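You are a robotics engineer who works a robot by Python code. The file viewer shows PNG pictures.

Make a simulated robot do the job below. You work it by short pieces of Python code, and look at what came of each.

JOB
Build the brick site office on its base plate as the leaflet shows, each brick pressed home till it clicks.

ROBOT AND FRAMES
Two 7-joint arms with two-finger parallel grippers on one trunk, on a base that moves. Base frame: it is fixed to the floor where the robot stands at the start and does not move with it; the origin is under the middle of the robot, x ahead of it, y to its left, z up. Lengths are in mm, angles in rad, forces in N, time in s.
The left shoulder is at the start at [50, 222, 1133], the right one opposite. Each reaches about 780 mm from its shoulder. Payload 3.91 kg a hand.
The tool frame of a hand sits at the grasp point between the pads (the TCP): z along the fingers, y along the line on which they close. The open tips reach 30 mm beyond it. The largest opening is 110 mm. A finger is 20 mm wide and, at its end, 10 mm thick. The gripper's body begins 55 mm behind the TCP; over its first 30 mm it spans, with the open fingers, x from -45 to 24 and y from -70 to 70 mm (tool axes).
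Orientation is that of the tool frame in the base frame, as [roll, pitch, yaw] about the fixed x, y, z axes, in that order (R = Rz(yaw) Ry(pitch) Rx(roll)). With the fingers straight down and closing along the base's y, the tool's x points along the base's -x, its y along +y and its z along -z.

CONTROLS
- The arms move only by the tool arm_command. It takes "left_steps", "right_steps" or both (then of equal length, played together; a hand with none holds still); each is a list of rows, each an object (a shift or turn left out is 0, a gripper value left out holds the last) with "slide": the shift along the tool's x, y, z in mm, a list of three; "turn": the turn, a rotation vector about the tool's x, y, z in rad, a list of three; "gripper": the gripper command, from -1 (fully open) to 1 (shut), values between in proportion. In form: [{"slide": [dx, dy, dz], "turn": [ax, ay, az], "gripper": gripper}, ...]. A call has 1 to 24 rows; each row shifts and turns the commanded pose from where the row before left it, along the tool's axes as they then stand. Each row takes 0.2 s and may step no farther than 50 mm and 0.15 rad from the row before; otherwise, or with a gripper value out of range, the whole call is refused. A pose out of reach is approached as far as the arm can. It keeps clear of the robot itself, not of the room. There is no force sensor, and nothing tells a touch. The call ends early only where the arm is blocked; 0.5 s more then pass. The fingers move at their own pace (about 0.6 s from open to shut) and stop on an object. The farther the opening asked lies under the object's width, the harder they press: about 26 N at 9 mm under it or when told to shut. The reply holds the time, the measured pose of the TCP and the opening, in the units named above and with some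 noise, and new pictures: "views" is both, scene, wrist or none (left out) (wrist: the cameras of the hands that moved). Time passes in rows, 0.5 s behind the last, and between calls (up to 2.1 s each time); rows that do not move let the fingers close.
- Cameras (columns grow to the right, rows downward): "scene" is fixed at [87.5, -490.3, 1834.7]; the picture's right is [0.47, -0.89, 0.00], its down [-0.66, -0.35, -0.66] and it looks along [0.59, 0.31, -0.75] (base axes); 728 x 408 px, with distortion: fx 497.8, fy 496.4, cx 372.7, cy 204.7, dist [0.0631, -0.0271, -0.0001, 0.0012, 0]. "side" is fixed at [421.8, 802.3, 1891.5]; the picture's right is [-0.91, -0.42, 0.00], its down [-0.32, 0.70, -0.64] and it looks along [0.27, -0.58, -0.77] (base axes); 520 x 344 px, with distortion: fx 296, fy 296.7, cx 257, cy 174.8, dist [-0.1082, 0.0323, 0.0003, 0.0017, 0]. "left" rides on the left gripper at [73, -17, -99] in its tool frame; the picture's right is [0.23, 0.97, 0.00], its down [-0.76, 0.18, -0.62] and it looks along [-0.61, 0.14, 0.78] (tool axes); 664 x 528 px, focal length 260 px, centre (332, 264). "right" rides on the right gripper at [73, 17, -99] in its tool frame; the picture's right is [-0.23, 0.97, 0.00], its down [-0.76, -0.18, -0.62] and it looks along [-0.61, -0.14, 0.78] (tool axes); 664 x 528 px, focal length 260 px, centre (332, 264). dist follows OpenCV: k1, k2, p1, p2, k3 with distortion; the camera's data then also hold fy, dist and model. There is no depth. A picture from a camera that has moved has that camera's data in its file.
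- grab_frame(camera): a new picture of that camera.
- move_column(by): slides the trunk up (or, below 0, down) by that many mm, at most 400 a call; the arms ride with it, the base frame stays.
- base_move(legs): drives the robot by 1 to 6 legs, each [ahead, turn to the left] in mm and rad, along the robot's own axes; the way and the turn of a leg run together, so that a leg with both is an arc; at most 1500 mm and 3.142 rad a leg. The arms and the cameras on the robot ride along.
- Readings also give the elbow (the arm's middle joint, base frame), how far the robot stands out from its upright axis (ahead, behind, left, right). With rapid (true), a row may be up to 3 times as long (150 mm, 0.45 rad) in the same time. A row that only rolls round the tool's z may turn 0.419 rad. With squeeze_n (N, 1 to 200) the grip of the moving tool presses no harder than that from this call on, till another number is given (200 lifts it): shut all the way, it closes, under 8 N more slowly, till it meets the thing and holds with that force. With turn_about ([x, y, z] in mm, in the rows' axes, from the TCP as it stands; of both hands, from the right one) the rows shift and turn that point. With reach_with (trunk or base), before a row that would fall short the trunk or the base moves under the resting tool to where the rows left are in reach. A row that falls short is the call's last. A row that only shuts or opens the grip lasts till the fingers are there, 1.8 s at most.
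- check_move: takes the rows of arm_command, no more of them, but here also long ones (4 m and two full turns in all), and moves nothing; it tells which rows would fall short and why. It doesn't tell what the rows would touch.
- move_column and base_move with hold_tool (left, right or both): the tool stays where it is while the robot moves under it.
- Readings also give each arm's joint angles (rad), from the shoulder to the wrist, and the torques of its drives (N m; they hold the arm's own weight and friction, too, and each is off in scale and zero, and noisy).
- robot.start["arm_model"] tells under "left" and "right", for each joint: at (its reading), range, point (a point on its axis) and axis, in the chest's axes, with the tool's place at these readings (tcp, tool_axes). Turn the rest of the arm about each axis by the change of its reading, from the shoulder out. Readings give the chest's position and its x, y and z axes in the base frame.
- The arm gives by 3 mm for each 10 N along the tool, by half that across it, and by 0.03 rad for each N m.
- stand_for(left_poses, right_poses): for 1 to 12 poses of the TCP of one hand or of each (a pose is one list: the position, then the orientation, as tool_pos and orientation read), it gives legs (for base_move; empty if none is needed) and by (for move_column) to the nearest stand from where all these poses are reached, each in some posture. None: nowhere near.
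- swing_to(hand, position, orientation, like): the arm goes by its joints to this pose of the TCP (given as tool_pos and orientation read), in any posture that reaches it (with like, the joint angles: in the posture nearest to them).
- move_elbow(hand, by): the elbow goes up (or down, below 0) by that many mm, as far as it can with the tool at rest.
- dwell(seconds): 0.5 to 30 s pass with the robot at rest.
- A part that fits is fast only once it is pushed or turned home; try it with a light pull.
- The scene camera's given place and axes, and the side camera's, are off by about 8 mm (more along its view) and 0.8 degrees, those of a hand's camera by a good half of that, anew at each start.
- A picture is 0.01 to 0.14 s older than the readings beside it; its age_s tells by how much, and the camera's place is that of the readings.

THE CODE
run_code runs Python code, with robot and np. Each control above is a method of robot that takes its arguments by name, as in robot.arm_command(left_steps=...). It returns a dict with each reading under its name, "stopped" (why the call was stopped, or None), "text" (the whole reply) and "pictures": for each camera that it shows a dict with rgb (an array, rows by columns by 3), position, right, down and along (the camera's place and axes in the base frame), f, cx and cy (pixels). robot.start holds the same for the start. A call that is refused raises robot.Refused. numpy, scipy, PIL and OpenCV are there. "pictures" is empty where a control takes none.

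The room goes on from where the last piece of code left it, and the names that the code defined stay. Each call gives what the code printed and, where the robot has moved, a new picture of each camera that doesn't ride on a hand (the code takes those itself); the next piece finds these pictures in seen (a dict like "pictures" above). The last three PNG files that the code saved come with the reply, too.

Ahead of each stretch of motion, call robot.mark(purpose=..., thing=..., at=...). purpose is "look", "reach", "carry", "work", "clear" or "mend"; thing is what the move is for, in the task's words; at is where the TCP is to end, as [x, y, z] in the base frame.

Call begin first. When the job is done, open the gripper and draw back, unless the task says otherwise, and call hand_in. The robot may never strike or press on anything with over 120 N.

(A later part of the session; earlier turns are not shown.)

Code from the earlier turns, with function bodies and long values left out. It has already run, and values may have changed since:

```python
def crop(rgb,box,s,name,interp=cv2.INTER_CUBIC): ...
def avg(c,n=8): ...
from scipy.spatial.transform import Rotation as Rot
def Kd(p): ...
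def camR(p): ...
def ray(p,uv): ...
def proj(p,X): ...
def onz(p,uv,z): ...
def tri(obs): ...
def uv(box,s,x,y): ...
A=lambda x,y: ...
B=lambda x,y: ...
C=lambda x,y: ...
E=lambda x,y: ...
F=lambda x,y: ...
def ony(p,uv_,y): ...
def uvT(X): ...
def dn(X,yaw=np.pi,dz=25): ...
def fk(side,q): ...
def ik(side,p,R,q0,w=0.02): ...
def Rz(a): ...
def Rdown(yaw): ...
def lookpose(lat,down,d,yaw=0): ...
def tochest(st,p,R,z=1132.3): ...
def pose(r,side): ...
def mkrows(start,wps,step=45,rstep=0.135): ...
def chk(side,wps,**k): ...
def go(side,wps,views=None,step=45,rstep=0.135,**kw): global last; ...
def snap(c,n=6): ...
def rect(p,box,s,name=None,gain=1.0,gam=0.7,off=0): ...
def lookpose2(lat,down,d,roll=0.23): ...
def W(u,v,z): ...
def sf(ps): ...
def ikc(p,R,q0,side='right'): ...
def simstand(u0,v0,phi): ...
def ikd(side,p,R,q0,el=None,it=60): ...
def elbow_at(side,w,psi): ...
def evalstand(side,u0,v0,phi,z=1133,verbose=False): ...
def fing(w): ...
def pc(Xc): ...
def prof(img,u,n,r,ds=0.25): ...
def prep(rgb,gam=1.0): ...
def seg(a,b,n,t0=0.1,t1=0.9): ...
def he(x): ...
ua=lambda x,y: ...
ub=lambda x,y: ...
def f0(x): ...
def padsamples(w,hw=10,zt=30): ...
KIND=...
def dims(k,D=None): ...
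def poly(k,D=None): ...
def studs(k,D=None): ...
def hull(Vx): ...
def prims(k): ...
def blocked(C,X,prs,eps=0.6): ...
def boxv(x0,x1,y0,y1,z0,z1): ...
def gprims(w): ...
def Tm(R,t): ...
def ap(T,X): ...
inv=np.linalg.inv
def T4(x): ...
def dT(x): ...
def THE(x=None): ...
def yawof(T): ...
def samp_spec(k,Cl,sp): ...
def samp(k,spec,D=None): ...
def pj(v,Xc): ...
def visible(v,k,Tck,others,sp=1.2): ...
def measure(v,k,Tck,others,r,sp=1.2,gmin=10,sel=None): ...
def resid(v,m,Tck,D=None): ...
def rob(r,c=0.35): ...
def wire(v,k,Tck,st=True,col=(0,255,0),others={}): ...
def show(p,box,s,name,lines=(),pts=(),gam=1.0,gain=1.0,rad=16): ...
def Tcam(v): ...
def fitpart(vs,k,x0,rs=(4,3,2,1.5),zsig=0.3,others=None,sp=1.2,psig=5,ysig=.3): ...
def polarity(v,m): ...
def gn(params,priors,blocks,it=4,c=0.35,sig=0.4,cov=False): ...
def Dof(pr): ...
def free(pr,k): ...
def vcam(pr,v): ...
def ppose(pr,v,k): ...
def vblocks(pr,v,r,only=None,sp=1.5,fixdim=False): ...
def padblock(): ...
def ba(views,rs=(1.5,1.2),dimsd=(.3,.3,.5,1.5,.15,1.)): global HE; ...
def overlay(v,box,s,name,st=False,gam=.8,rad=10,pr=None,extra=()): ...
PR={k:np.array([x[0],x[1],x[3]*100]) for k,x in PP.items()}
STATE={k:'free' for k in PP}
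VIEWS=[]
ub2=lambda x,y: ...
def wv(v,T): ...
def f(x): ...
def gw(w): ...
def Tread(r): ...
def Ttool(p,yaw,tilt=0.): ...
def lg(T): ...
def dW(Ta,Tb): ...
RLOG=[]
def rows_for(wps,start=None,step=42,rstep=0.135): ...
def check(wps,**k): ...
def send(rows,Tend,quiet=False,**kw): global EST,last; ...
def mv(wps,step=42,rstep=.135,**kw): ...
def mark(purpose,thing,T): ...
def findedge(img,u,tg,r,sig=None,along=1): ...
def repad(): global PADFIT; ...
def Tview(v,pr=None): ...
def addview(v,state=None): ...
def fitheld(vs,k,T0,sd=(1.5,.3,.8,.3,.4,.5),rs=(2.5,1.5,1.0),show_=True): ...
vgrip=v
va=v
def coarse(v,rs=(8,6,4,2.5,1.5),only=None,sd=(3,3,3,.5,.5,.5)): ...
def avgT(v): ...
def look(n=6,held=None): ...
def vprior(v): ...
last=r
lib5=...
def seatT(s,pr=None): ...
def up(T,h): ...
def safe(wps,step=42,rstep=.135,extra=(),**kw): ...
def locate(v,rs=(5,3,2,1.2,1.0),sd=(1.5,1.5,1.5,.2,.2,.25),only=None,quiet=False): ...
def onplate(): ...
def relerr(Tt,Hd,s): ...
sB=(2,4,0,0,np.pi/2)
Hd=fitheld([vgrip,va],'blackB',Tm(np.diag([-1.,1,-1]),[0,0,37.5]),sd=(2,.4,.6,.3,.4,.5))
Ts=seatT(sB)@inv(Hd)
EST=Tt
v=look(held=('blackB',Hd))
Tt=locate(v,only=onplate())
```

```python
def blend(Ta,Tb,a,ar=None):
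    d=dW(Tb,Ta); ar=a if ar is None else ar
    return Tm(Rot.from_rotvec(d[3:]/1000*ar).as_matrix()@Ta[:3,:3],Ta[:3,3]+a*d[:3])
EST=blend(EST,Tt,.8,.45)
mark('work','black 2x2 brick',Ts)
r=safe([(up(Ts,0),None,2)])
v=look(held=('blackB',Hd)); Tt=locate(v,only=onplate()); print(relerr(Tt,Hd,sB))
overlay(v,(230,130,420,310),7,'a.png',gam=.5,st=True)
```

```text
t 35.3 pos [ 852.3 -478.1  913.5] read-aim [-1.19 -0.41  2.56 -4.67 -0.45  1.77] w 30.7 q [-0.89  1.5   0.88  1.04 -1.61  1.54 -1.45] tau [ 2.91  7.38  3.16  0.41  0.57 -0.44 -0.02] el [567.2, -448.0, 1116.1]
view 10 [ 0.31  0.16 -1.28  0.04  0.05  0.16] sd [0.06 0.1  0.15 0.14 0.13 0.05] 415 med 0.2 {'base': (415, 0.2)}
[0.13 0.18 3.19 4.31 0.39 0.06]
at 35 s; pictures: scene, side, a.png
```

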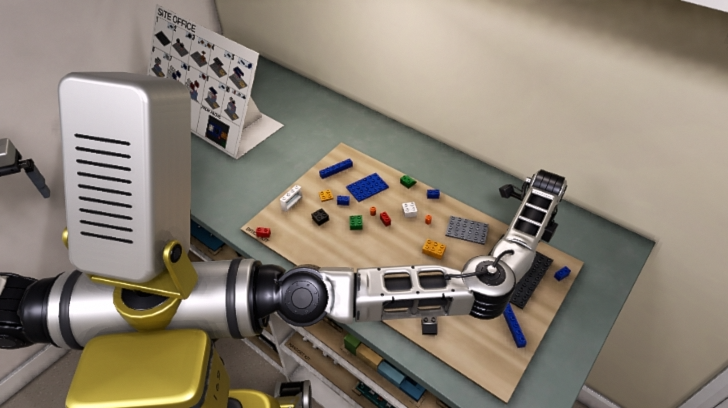

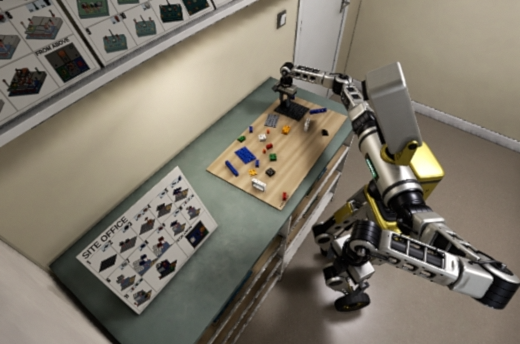

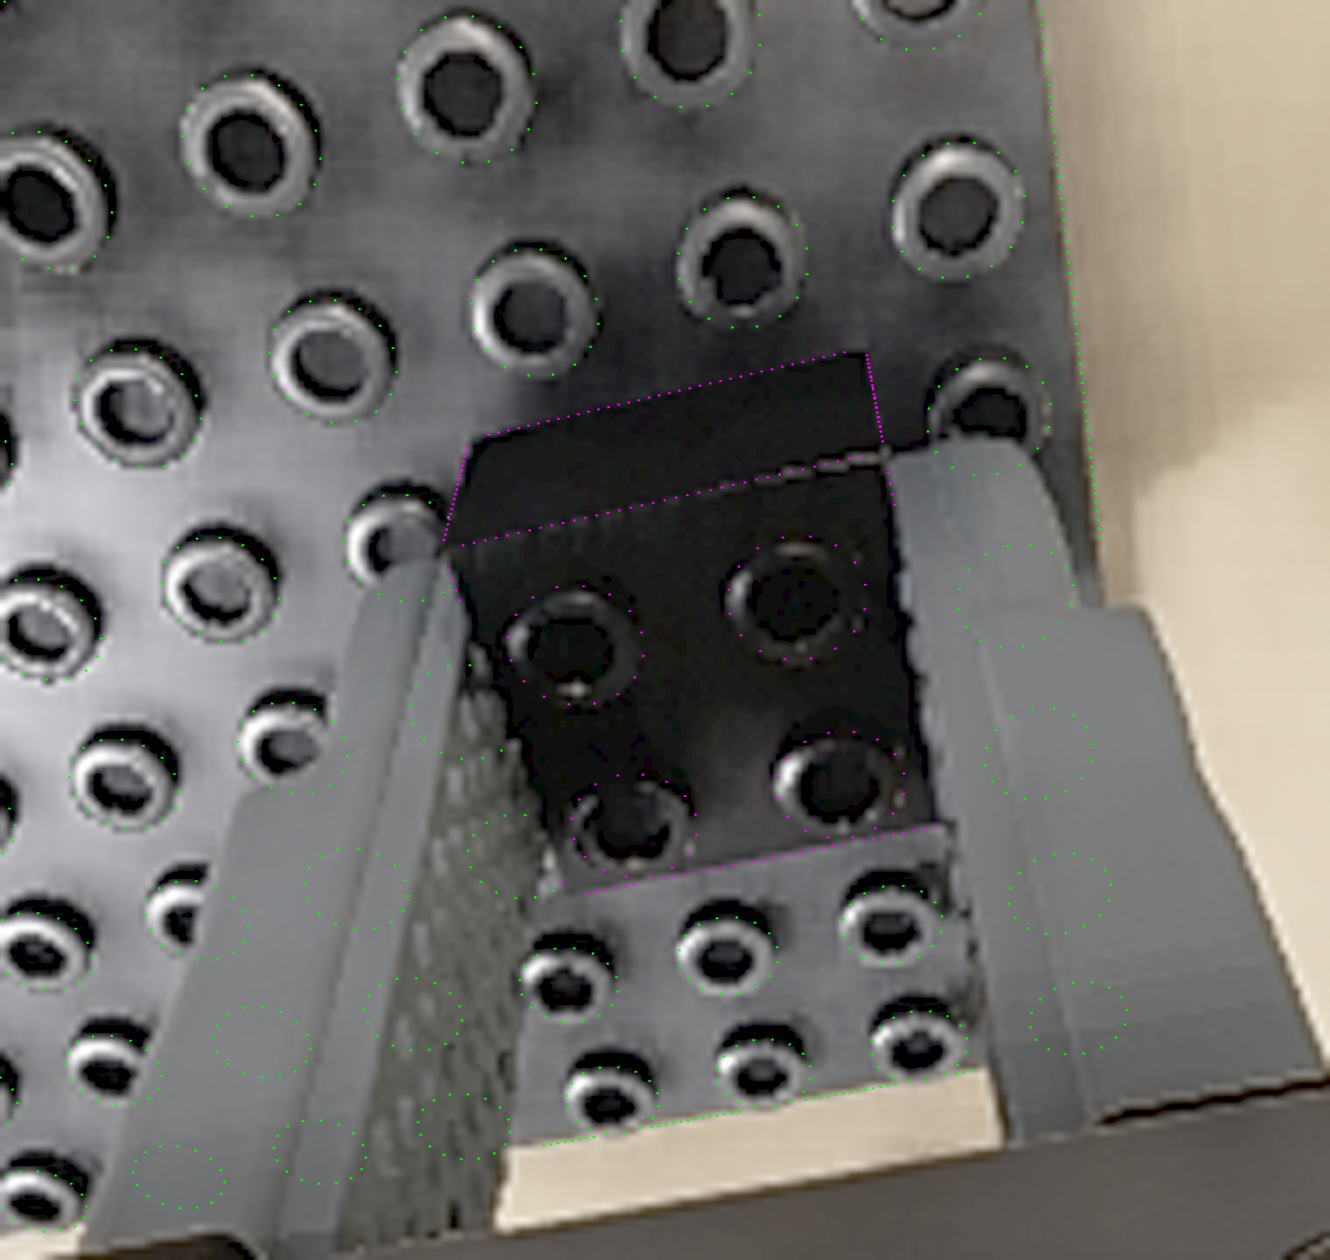

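```python
r=safe([(up(Ts,-5),None,2.5)])
v=look(held=('blackB',Hd)); Tt=locate(v,only=onplate()); print(relerr(Tt,Hd,sB))
H2=fitheld([v],'blackB',Hd,sd=(.3,.1,1.5,.3,.4,.3)); print(relerr(Tt,H2,sB))
overlay(v,(230,130,420,310),7,'a.png',gam=.5,st=True)
```

```text
t 35.9 pos [ 852.7 -477.6  911.5] read-aim [-0.79  0.09  5.56 -0.88  4.2   0.76] w 30.7 q [-0.9   1.5   0.86  1.03 -1.59  1.52 -1.45] tau [ 2.72  7.05  2.59  0.11  0.45 -0.68 -0.06] el [569.0, -448.6, 1114.8]
view 11 [-0.1   1.12  0.49 -0.1   0.02  0.07] sd [0.06 0.1  0.19 0.17 0.14 0.05] 388 med 0.2 {'base': (388, 0.2)}
[ 0.07  0.2  -0.04  2.5  -2.85  0.02]
held blackB corr [-0.1   0.    0.08  0.   -0.03 -0.01] sd [0.2  0.09 0.34 0.29 0.38 0.29] pos [-0.4  -0.21 37.5 ] n 114 med 0.11
[ 0.07  0.1   0.04  2.77 -2.84 -0.1 ]
at 36 s; pictures: scene, side, a.png
```

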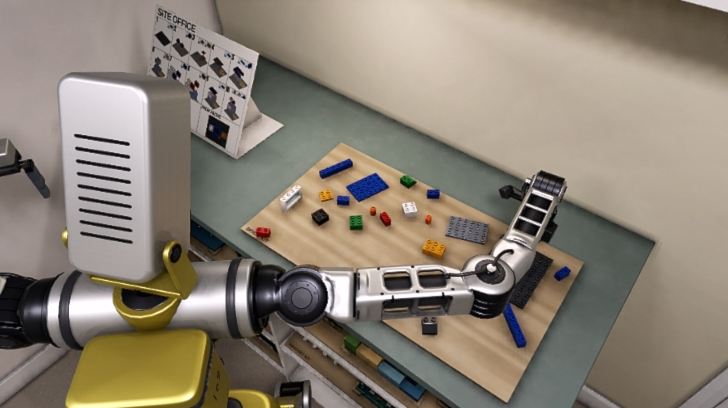

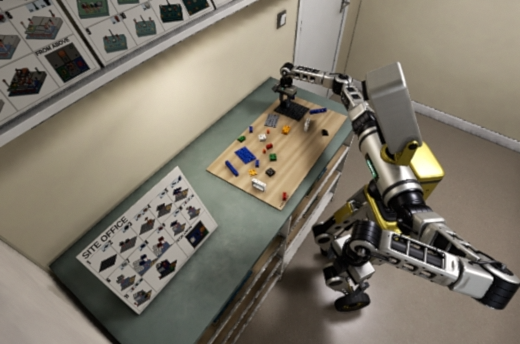

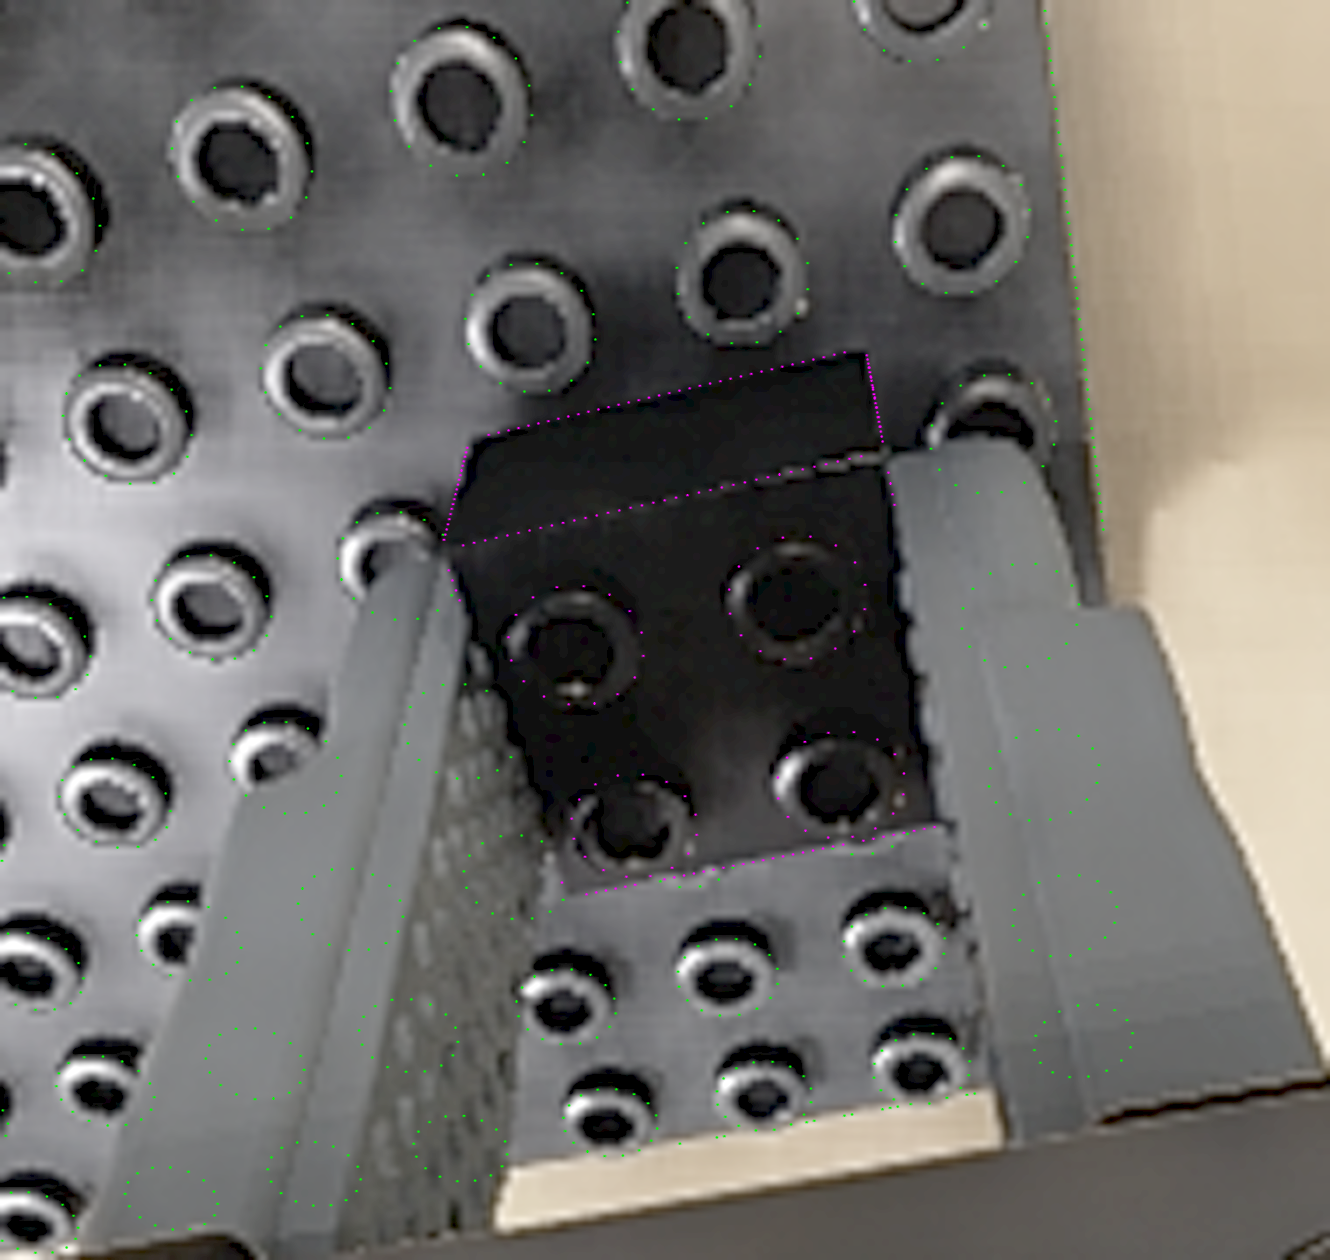

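```python
vhome=v
r=safe([(up(Ts,2),None,3.5)])
v=look(held=('blackB',Hd)); Tt=locate(v,only=onplate()); print(relerr(Tt,Hd,sB))
v2=dict(v,id='tmp'); PR['vtmp']=np.zeros(6); Tt2=locate(v2,only=['blue6b','grey','winB'],sd=(1,1,1,.1,.1,.1)); print(relerr(Tt2,Hd,sB))
v3=dict(vhome,id='tmp'); PR['vtmp']=np.zeros(6); Tt3=locate(v3,only=['blue6b','grey','winB'],sd=(1,1,1,.1,.1,.1)); print(relerr(Tt3,Hd,sB))
d=np.abs(v['rgb'].astype(int)-vhome['rgb']).astype(np.uint8)
show(dict(rgb=d),(0,0,664,330),2.3,'a.png',gain=4)
```

```text
t 36.9 pos [ 854.1 -478.7  911.7] read-aim [ 0.61 -1.01 -1.24 -3.17  2.54  0.76] w 30.7 q [-0.89  1.49  0.87  1.04 -1.61  1.54 -1.45] tau [5.69 8.52 5.73 0.35 0.05 0.08 0.02] el [568.0, -444.1, 1111.8]
view 12 [ 0.54 -0.26  0.68 -0.04  0.1   0.08] sd [0.06 0.1  0.17 0.15 0.13 0.05] 388 med 0.18 {'base': (388, 0.18)}
[ 0.09  0.17  0.05  3.11 -2.22  0.24]
view tmp [-0.63  0.48  0.26 -0.    0.01 -0.02] sd [0.08 0.12 0.21 0.1  0.1  0.05] 162 med 0.2 {'grey': (28, 0.19), 'winB': (17, 0.32), 'blue6b': (117, 0.22)}
[-0.64  1.38  0.48  4.01 -2.62  1.2 ]
view tmp [-0.07  1.12  0.62 -0.02  0.02 -0.06] sd [0.08 0.11 0.21 0.1  0.1  0.05] 171 med 0.19 {'grey': (30, 0.17), 'winB': (22, 0.21), 'blue6b': (119, 0.18)}
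[ 0.1   0.16 -0.17  2.43 -3.66  1.26]
at 37 s; pictures: scene, side, a.png
```

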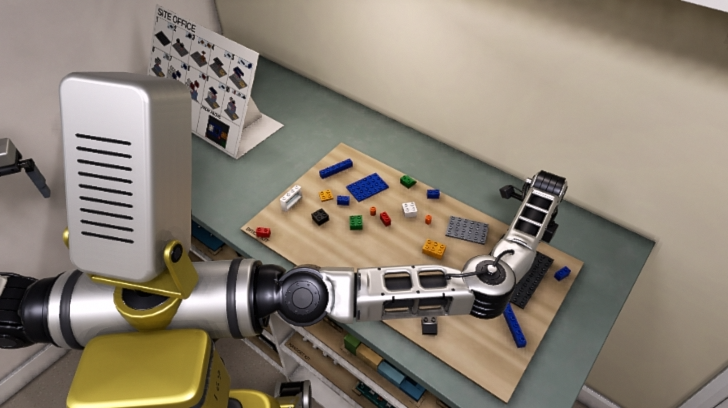

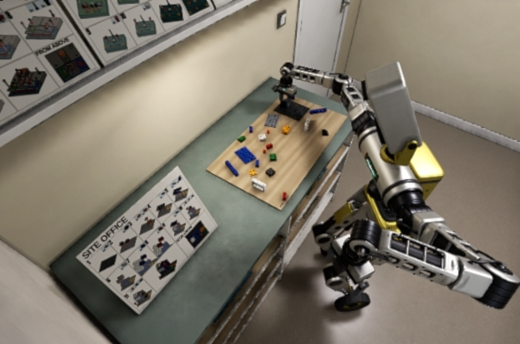

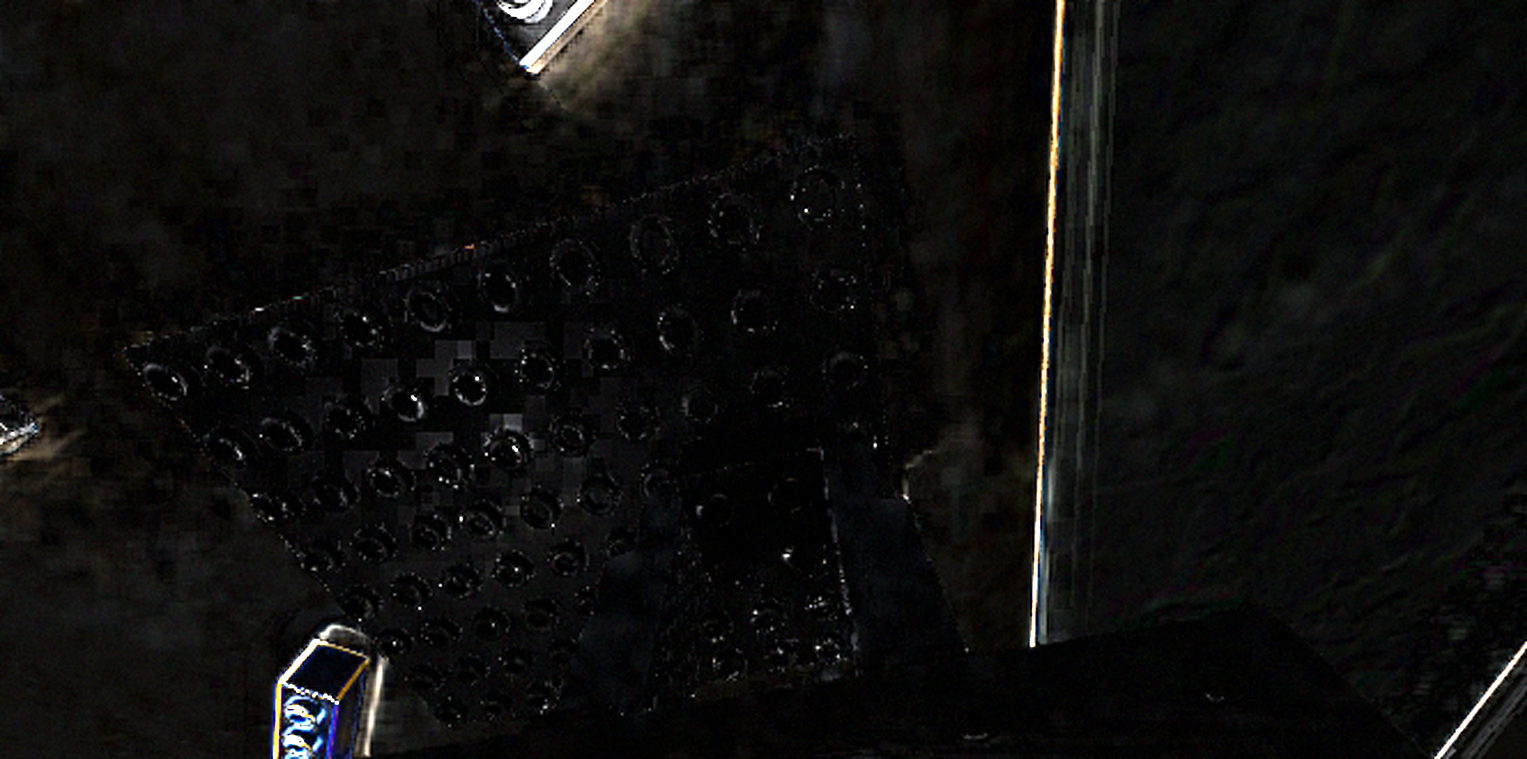

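```python
lib6=r'''
def arc(T0,T1,zc,v0=12,v1=10,g=None,vmax=46,vend=16,gat=0.3):
    P0_,P1=T0[:3,3],T1[:3,3]; Z=np.array([0,0,1.]); zc=max(zc,P0_[2]+v0,P1[2]+v1)
    A_=P0_+v0*Z; B_=np.r_[P0_[:2],zc]; C_=np.r_[P1[:2],zc]; D_=P1+v1*Z; L=np.linalg.norm(C_-B_); d=(C_-B_)/max(L,1e-6); r=min(L/2,55)
    t=np.linspace(0,1,40)[:,None]; bz=lambda a,b,c:(1-t)**2*a+2*t*(1-t)*b+t*t*c; ln_=lambda a,b:a+(b-a)*t
    Q=np.vstack([ln_(P0_,A_),bz(A_,B_,B_+r*d),ln_(B_+r*d,C_-r*d),bz(C_-r*d,C_,D_),ln_(D_,P1)])
    s=np.r_[0,np.cumsum(np.linalg.norm(np.diff(Q,axis=0),axis=1))]; fr=np.clip((s-v0)/max(s[-1]-v0-v1,1e-6),0,1)
    dy=TURN[0] if TURN else None; rv=Rot.from_matrix(T0[:3,:3].T@T1[:3,:3]).as_rotvec()
    vel=np.minimum(vmax,np.minimum(vend+.6*s,vend+.5*(s[-1]-s)))
    dt=np.maximum(np.diff(s)/vel[1:],np.diff(fr)*np.linalg.norm(rv)/.14); tt=np.r_[0,np.cumsum(dt+1e-9)]; n=int(np.ceil(tt[-1])); out=[]
    for q in np.linspace(0,tt[-1],n+1)[1:]:
        f=np.interp(q,tt,fr); p=np.array([np.interp(q,tt,Q[:,i]) for i in range(3)])
        out.append((Tm(T0[:3,:3]@Rot.from_rotvec(rv*f).as_matrix(),p),g if f>=gat else None))
    return out
TURN=[]
def fly(wps,pre=(),post=(),**kw):
    rows=list(pre)+rows_for(wps,step=49.5,rstep=.149)+list(post)
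    if len(rows)>24:
        k=len(wps)//2; c=robot.check_move(right_steps=rows_for(wps[1::2]+wps[-1:],step=200,rstep=1))['text']
        if 'every row is in reach' not in c: raise RuntimeError(c)
        fly(wps[:k],pre,quiet=True); return fly(wps[k:],(),post,**kw)
    c=robot.check_move(right_steps=rows)['text']
    if 'every row is in reach' not in c: raise RuntimeError(c)
    return send(rows,wps[-1][0],**kw)
def partT(k): return free(PR,k)
def near(a,opts,ref): return min([a+o+2*np.pi*n for o in opts for n in(-2,-1,0,1,2)],key=lambda y:abs(y-ref))
def graspT(k,yaw,tip=7.,dx=0.,tilt=0.):
    """tool pose with the middle of the finger tips 'tip' above the part's bottom, dx along the tool's heading from its middle"""
    x=PR[k]; T=Ttool(np.zeros(3),yaw,tilt); c=np.array([x[0]+dx*np.cos(yaw),x[1]+dx*np.sin(yaw),PR['zb'][0]+tip])
    T[:3,3]=c-30*T[:3,2]; return T
def refit(v,k,rs=(6,4,2.5,1.5,1.0),near_=()):
    """refit a loose part and the view together"""
    key='v'+v['id']; pri={key:(np.zeros(6),[.6,.6,.6,.15,.15,.15]),k:(PR[k].copy(),[3,3,.01 if KIND[k][0]=='round' else 8])}
    for n in near_: pri[n]=(PR[n].copy(),[1,1,2])
    for r in rs:
        bl=vblocks(PR,v,r,only=[k]+list(near_),fixdim=True,sp=1.0); s=gn(PR,pri,bl,it=3,c=r/4)
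    print('refit',k,PR[k],'moved',PR[k]-pri[k][0],'view',PR[key],{b[1].m['k']:(len(b[2]),float(np.median(np.abs(b[1](PR))).round(2))) for b in bl})
    return Tview(v)
def around(v,T,half=(95,75),s=6,name='a.png',gam=.7,st=False):
    c=pc(ap(inv(vcam(PR,v))@T,[[0,0,10]]))[0]; overlay(v,(c[0]-half[0],c[1]-half[1],c[0]+half[0],c[1]+half[1]),s,name,gam=gam,st=st)
def release(wopen,name,h=None):
    """ease the load off, then open"""
    T=up(TSEAT,-.5 if h is None else h); mark('clear',name,up(T,40))
    return send(rows_for([(T,None)],step=4)+[{},{'gripper':gw(wopen)}],T)
'''
open('lib6.py','w').write(lib6); exec(lib6)
for w_ in VIEWS[:-1]: w_.setdefault('alias',{})['base']='base_0'
VIEWS.pop(); PR['base_0']=PR['base'].copy(); PR['base'][:2]+=(Rz(2.98)@[-.7,1.2,0])[:2]
TSEAT=Ts; r=release(42,'black 2x2 brick',h=0); STATE['blackB']=sB
k='blackA'; yaw=near(PR[k][2]/100,[0,np.pi/2,np.pi,-np.pi/2],1.41); Tg=graspT(k,yaw); print(yaw)
mark('reach','black 2x2 brick',Tg)
r=fly(arc(EST,up(Tg,32),965,v0=18,v1=4,g=gw(48)))
v=look(); Tt=refit(v,k); around(v,partT(k))
```

```text
t 37.7 pos [ 852.5 -478.3  910. ] read-aim [-0.99 -0.61 -0.94 -2.86  4.51  0.76] w 41.4 q [-0.89  1.49  0.87  1.04 -1.61  1.53 -1.45] tau [ 5.66  8.84  5.21  0.1   0.11 -0.06 -0.01] el [567.4, -447.5, 1115.9]
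1.1512690566775086
t 40.9 pos [731.8   3.6 932.9] read-aim [-0.72  2.55 -3.09 -5.75  4.3   1.73] w 47.6 q [-0.99  2.4   0.79  1.87 -1.24  1.13  0.28] tau [13.11  1.34  5.1  -1.45  0.04 -0.16 -0.07] el [675.5, -255.2, 1242.7]
refit blackA [730.68   0.29 -41.2 ] moved [-1.84 -0.76  0.75] view [ 0.05  0.05 -0.68 -0.01 -0.03  0.  ] {'blackA': (222, 0.15)}
at 41 s; pictures: scene, side, a.png
```

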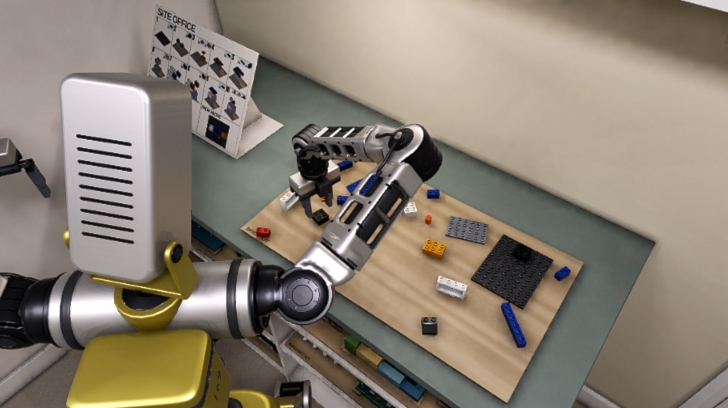

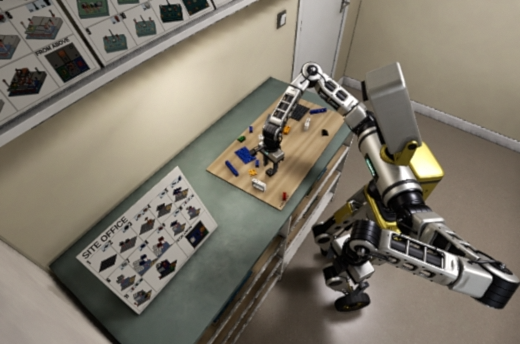

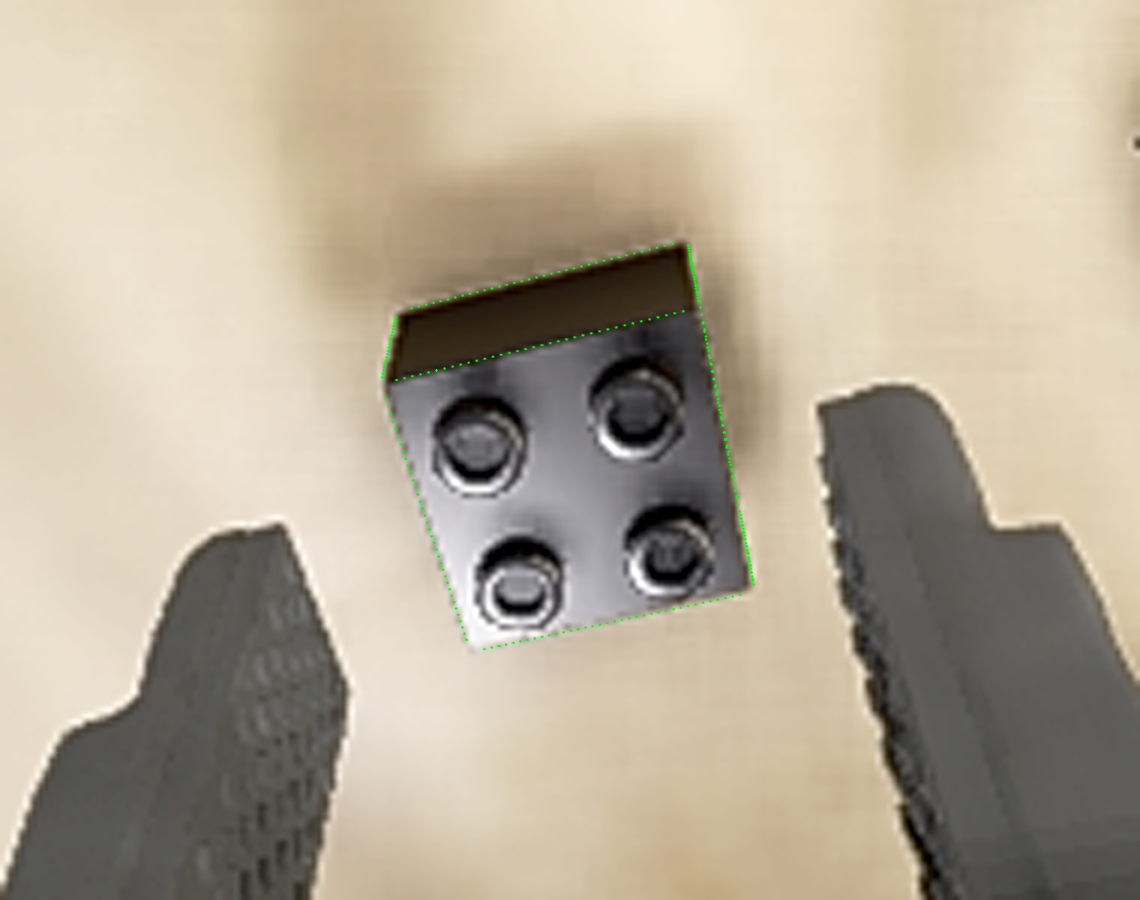

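```python
lib7=r'''
def skew(a): return np.array([[0,-a[2],a[1]],[a[2],0,-a[0]],[-a[1],a[0],0]])
def send(rows,Tend,quiet=False,**kw):
    global last,EST,KP
    assert len(rows)<=24,len(rows)
    r=robot.arm_command(right_steps=rows,**kw); last=r; d=Tend[:3,3]-EST[:3,3]
    F_=np.eye(6); F_[:3,3:]=-skew(d)/1000; L=np.linalg.norm(d)
    KP=F_@KP@F_.T+np.diag([(.08+L*.003)**2]*3+[(.1+L*.001)**2]*3)
    EST=Tend.copy(); Tr=Tread(r); RLOG.append((Tend.copy(),r))
    if not quiet: print('t',r['clock'],'pos',Tr[:3,3],'read-aim',dW(Tr,EST),'w',r['right_width'],'q',np.array(r['right_joint angles']),'el',r['right_elbow'])
    if r['stopped'] or 'out of reach' in r['text']: print('STOPPED',r['text']); EST=Tr; KP=np.diag([1,1,1,16,16,4.]); raise RuntimeError('stopped')
    return r
def upd(T,sp=.5,loose=0):
    global EST,KP
    KP=KP+np.diag([loose**2,loose**2,0,0,0,(loose*2)**2])
    K=KP@inv(KP+np.diag([sp**2]*3+[4.**2,4.**2,1.2**2])); d=K@dW(T,EST); KP=(np.eye(6)-K)@KP
    EST=Tm(Rot.from_rotvec(d[3:]/1000).as_matrix()@EST[:3,:3],EST[:3,3]+d[:3])
def grip(k,Tg,**kw):
    """go down, wait for the hand, shut; returns the part's pose in the tool"""
    global vgrip
    send(rows_for([(up(Tg,10),None,14),(Tg,None,10)])+[{},{},{'gripper':1.0}],Tg,**kw)
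    Tp=partT(k); STATE.pop(k); v=look(); vgrip=v
    T0=inv(Tg)@Tp; T0[2,3]+=0; Tq=inv(v['Tt'])@Tp; z=(T0[2,3]+Tq[2,3]*2)/3
    # square to the pads, level as it lay
    ex=T0[:3,0].copy(); a=np.round(np.arctan2(ex[1],ex[0]/Tg[2,2]**2)/(np.pi/2))*np.pi/2
    ang=yawof(Tp)-np.arctan2(Tg[1,0],Tg[0,0]); ang=np.round(ang/(np.pi/2))*np.pi/2
    Rp=Rz(np.arctan2(Tg[1,0],Tg[0,0])+ang); T0=Tm(Tg[:3,:3].T@Rp,[T0[0,3],-.2,z])
    pit=dW(v['Tt'],Tg)[3:]@Tg[:3,1]/1000; T0[:3,:3]=Rot.from_rotvec([0,-pit,0]).as_matrix()@T0[:3,:3]
    side=abs(T0[1,0])>.7
    H=fitheld([v],k,T0,sd=(.3,1.5,.6,.2,.2,.3) if side else (1.5,.3,.6,.2,.2,.3)); v['held']=(k,H); HP[k]=(T0,(.3,1.5,.6,.2,.2,.3) if side else (1.5,.3,.6,.2,.2,.3))
    return H
HP={}
def hover(k,Hd,s,loose=0,vs=None):
    v=look(held=(k,Hd)); Tt=locate(v,only=onplate()); upd(Tt,.45,loose)
    print('  measured',relerr(Tt,Hd,s),' filtered',relerr(EST,Hd,s)); return v,Tt
'''
open('lib7.py','w').write(lib7); exec(lib7)
KP=np.diag([4,4,4,4,4,1.]); EST=Tm(Rot.from_rotvec([-.003,.002,.001]).as_matrix()@EST[:3,:3],EST[:3,3]); upd(Tt)
yaw=near(PR[k][2]/100,[0,np.pi/2,np.pi,-np.pi/2],1.15); Tg=graspT(k,yaw)
Hd=grip(k,Tg); print(Hd)
around(vgrip,vgrip['Tt']@Hd,name='b.png')
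def seatfor(s,Hd,toolyaw,syms):
    best=min([(s[0],s[1],s[2],s[3],s[4]+a) for a in syms],key=lambda q:abs(np.angle(np.exp(1j*(yawof(seatT(q)@inv(Hd))-toolyaw)))))
    return best
Q4=[0,np.pi/2,np.pi,-np.pi/2]; Q2=[0,np.pi]
s=seatfor((6,4,0,0,0),Hd,1.41,Q4); TSEAT=seatT(s)@inv(Hd); print(s,yawof(TSEAT))
mark('carry','black 2x2 brick',TSEAT)
r=fly(arc(EST,up(TSEAT,10),965,v0=12,v1=14))
v,Tt=hover(k,Hd,s,loose=1.5)
overlay(v,(60,0,664,330),2.6,'a.png',gam=.7)
```

```text
t 42.9 pos [731.9  -2.4 904.4] read-aim [ 1.22 -2.69  0.41  1.3  -4.5  -5.77] w 30.1 q [-1.03  2.4   0.75  1.89 -1.3   1.06  0.31] el [680.3, -253.3, 1232.4]
held blackA corr [-0.09  1.26 -0.59  0.02  0.    0.06] sd [0.09 0.17 0.37 0.2  0.2  0.28] pos [ 1.26 -0.29 38.03] n 167 med 0.2
[[ 0.    1.    0.    1.26]
 [ 1.   -0.    0.   -0.29]
 [ 0.    0.   -1.   38.03]
 [ 0.    0.    0.    1.  ]]
(6, 4, 0, 0, 3.141592653589793) 1.4104893408495978
t 46.2 pos [ 790.7 -473.7  920.3] read-aim [ 0.16 -3.08 -1.09  3.51 -2.18 -2.49] w 30.1 q [-0.76  1.19  1.07  1.41 -1.89  1.78 -1.37] el [507.7, -465.2, 1055.1]
view 15 [-0.18  0.97  0.4   0.03 -0.09 -0.07] sd [0.05 0.09 0.06 0.11 0.1  0.03] 621 med 0.1 {'base': (477, 0.1), 'blackB': (144, 0.12)}
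  measured [-1.08  2.35  8.51 -3.8   0.68 -1.82]  filtered [-1.01  2.35  8.58 -1.12  0.   -1.59]
at 46 s; pictures: scene, side, b.png, a.png
```

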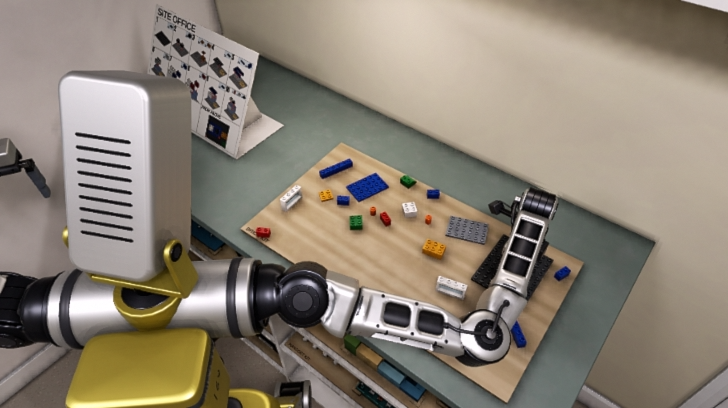

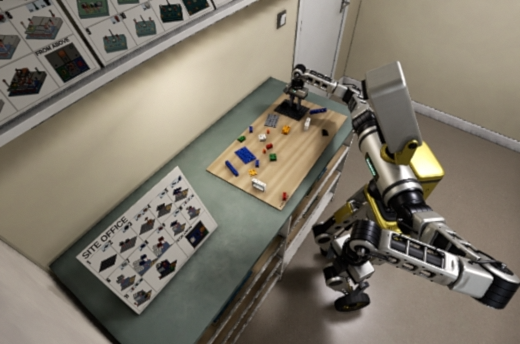

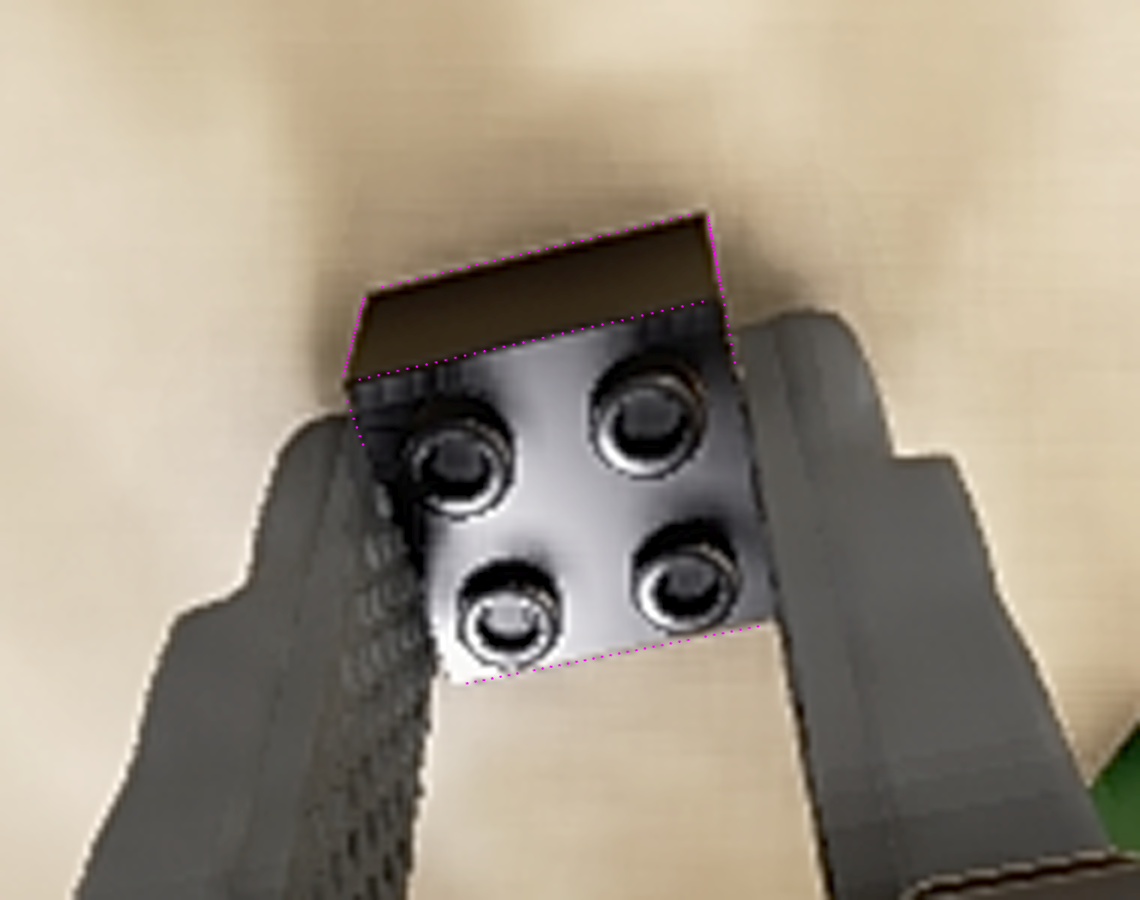

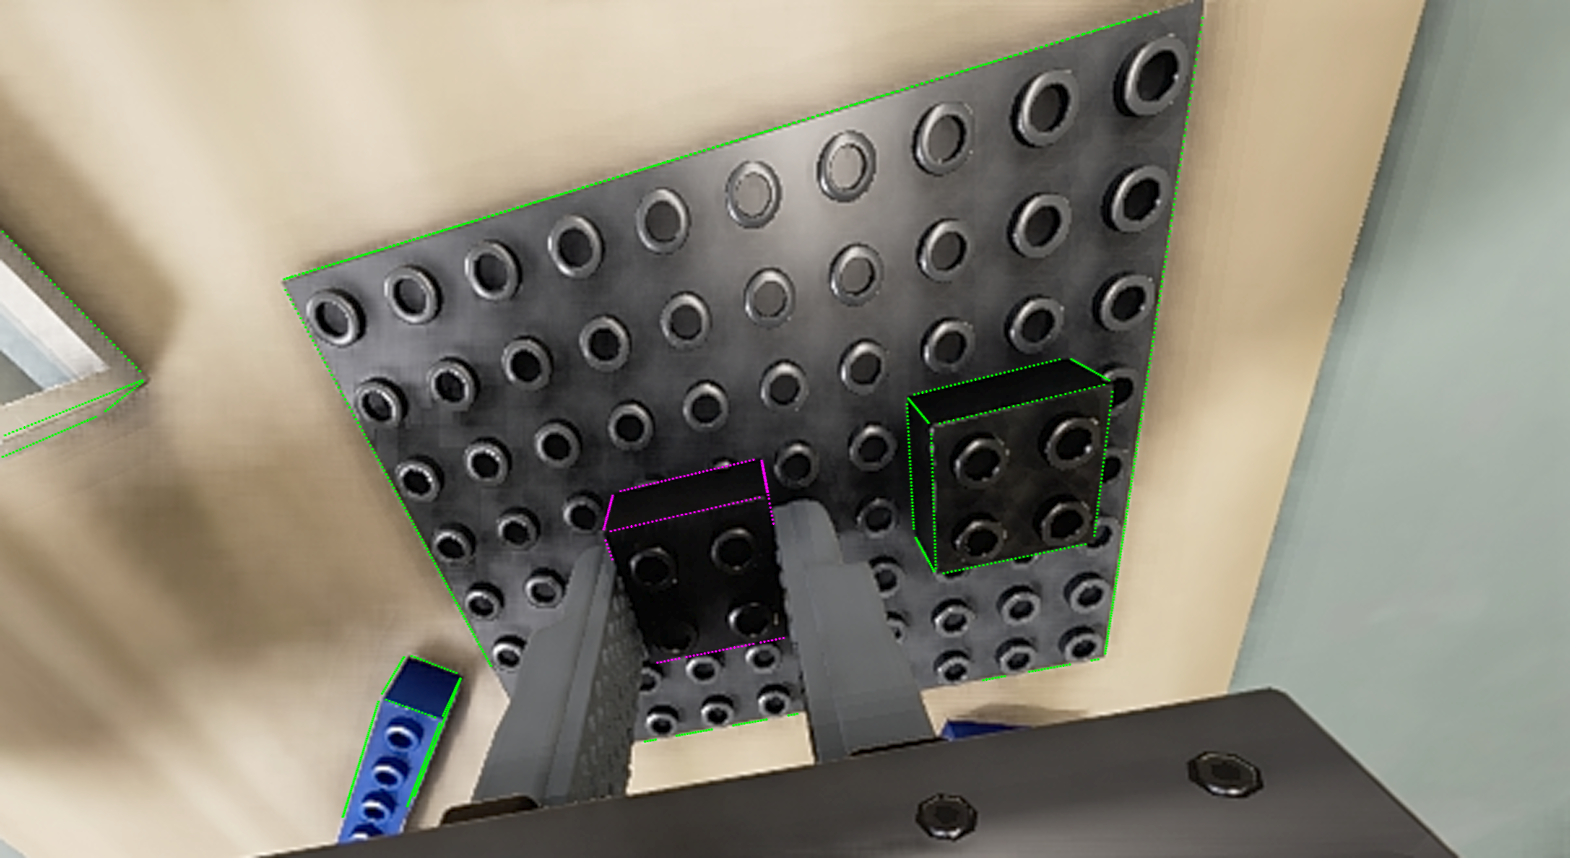

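```python
Hd=fitheld([vgrip,v],k,*HP[k])
T_=Tread(last); last=robot.dwell(seconds=.5); print(dW(Tread(last),T_))
Tt=locate(v,only=onplate(),quiet=True); print(relerr(Tt,Hd,s))
TSEAT=seatT(s)@inv(Hd)
T_=EST.copy(); EST=Tm(EST[:3,:3],EST[:3,3]-.5*(EST[:3,3]-up(TSEAT,10)[:3,3])); print('assumed',relerr(EST,Hd,s))
r=safe([(up(TSEAT,5.5),None)])
KP[:3,:3]+=np.eye(3)*1.5
v,Tt=hover(k,Hd,s)
```

```text
held blackA corr [-0.09  1.26 -0.58  0.02  0.01  0.07] sd [0.09 0.15 0.33 0.2  0.2  0.28] pos [ 1.26 -0.29 38.03] n 287 med 0.22
[ 0.   0.1 -0.2  0.   0.   0. ]
[-1.08  2.35  8.52 -3.83  0.62 -1.67]
assumed [-0.51  1.15  9.3  -1.15 -0.06 -1.44]
t 47.1 pos [ 789.5 -471.8  917.2] read-aim [-1.04 -1.19  0.32  3.9   0.02 -2.34] w 30.1 q [-0.76  1.19  1.06  1.41 -1.89  1.78 -1.36] el [505.9, -465.0, 1054.1]
view 16 [ 0.32  1.34 -0.43 -0.04 -0.01  0.02] sd [0.05 0.09 0.06 0.11 0.1  0.03] 631 med 0.13 {'base': (484, 0.13), 'blackB': (147, 0.14)}
  measured [-1.37  0.71  6.31 -3.1   0.54 -1.75]  filtered [-1.21  0.72  6.22 -0.39  0.12 -0.82]
at 47 s; pictures: scene, side
```

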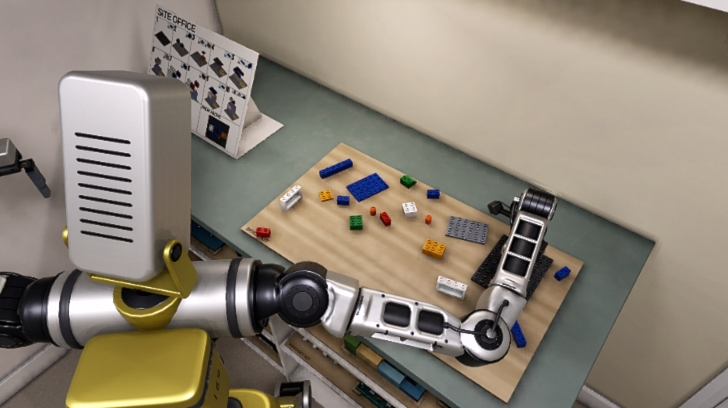

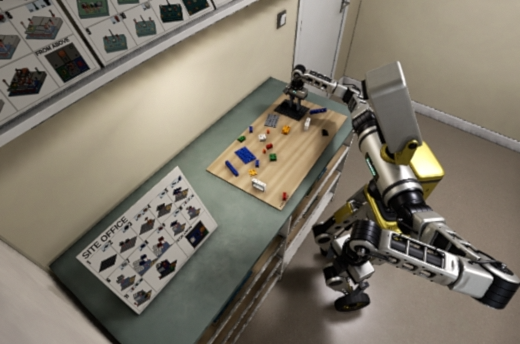

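```python
r=safe([(up(TSEAT,4.2),None)])
v,Tt=hover(k,Hd,s)
```

```text
t 47.6 pos [ 788.  -469.7  915. ] read-aim [-2.54  0.91 -0.58  4.7  -1.31 -2.34] w 30.1 q [-0.76  1.18  1.06  1.42 -1.89  1.77 -1.36] el [505.3, -466.8, 1049.3]
view 17 [-0.47  1.57 -0.35  0.01 -0.02 -0.04] sd [0.05 0.08 0.06 0.1  0.1  0.03] 633 med 0.13 {'base': (483, 0.13), 'blackB': (150, 0.12)}
  measured [ 0.1   0.05  3.74 -4.54  1.35 -1.46]  filtered [ 0.07  0.08  3.98 -0.55  0.2  -0.47]
at 48 s; pictures: scene, side
```

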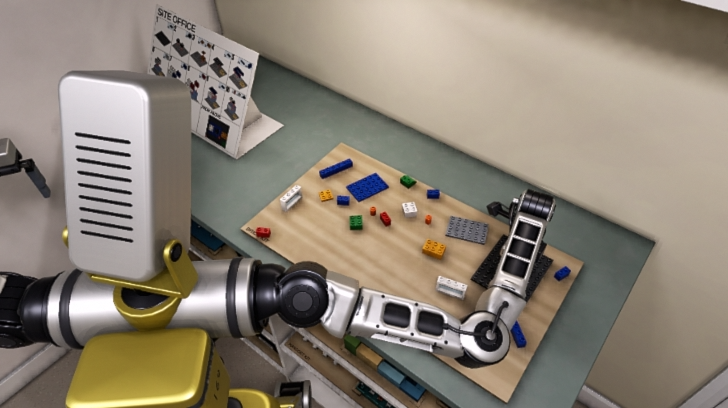

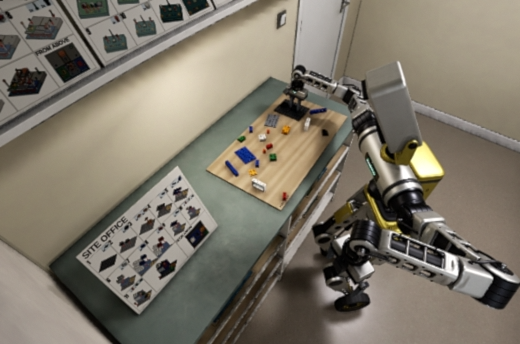

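```python
def press(k,Hd,s,name,depth=5.5,pic=True):
    mark('work',name,TSEAT)
    r=safe([(up(TSEAT,1),None,1.8),(up(TSEAT,-depth),None,2.6)])
    v=look(held=(k,Hd)); Tt=locate(v,only=onplate()); print('  by the old grip',relerr(Tt,Hd,s))
    H2=fitheld([v],k,Hd,sd=(.3,.3,1.5,.3,.3,.3)); print('  refitted',relerr(Tt,H2,s))
    if pic: around(v,Tt@Hd,half=(110,85),s=6,gam=.55)
    return v,Tt
v,Tt=press(k,Hd,s,'black 2x2 brick')
```

```text
t 48.9 pos [ 788.1 -470.8  911.9] read-aim [-2.44 -0.19  6.02  1.1  -4.77 -0.35] w 30.1 q [-0.76  1.18  1.05  1.41 -1.89  1.76 -1.36] el [506.0, -465.6, 1055.5]
view 18 [-0.43  2.58 -0.45  0.   -0.04 -0.06] sd [0.05 0.08 0.05 0.1  0.1  0.03] 615 med 0.13 {'base': (477, 0.14), 'blackB': (138, 0.13)}
  by the old grip [ 0.06  0.02  0.14 -1.48  3.31 -0.6 ]
held blackA corr [ 0.01  0.06 -0.01 -0.02  0.01  0.02] sd [0.15 0.22 0.39 0.29 0.29 0.29] pos [ 1.32 -0.28 38.04] n 143 med 0.09
  refitted [ 0.04 -0.04  0.13 -1.3   3.16 -0.44]
at 49 s; pictures: scene, side, a.png
```

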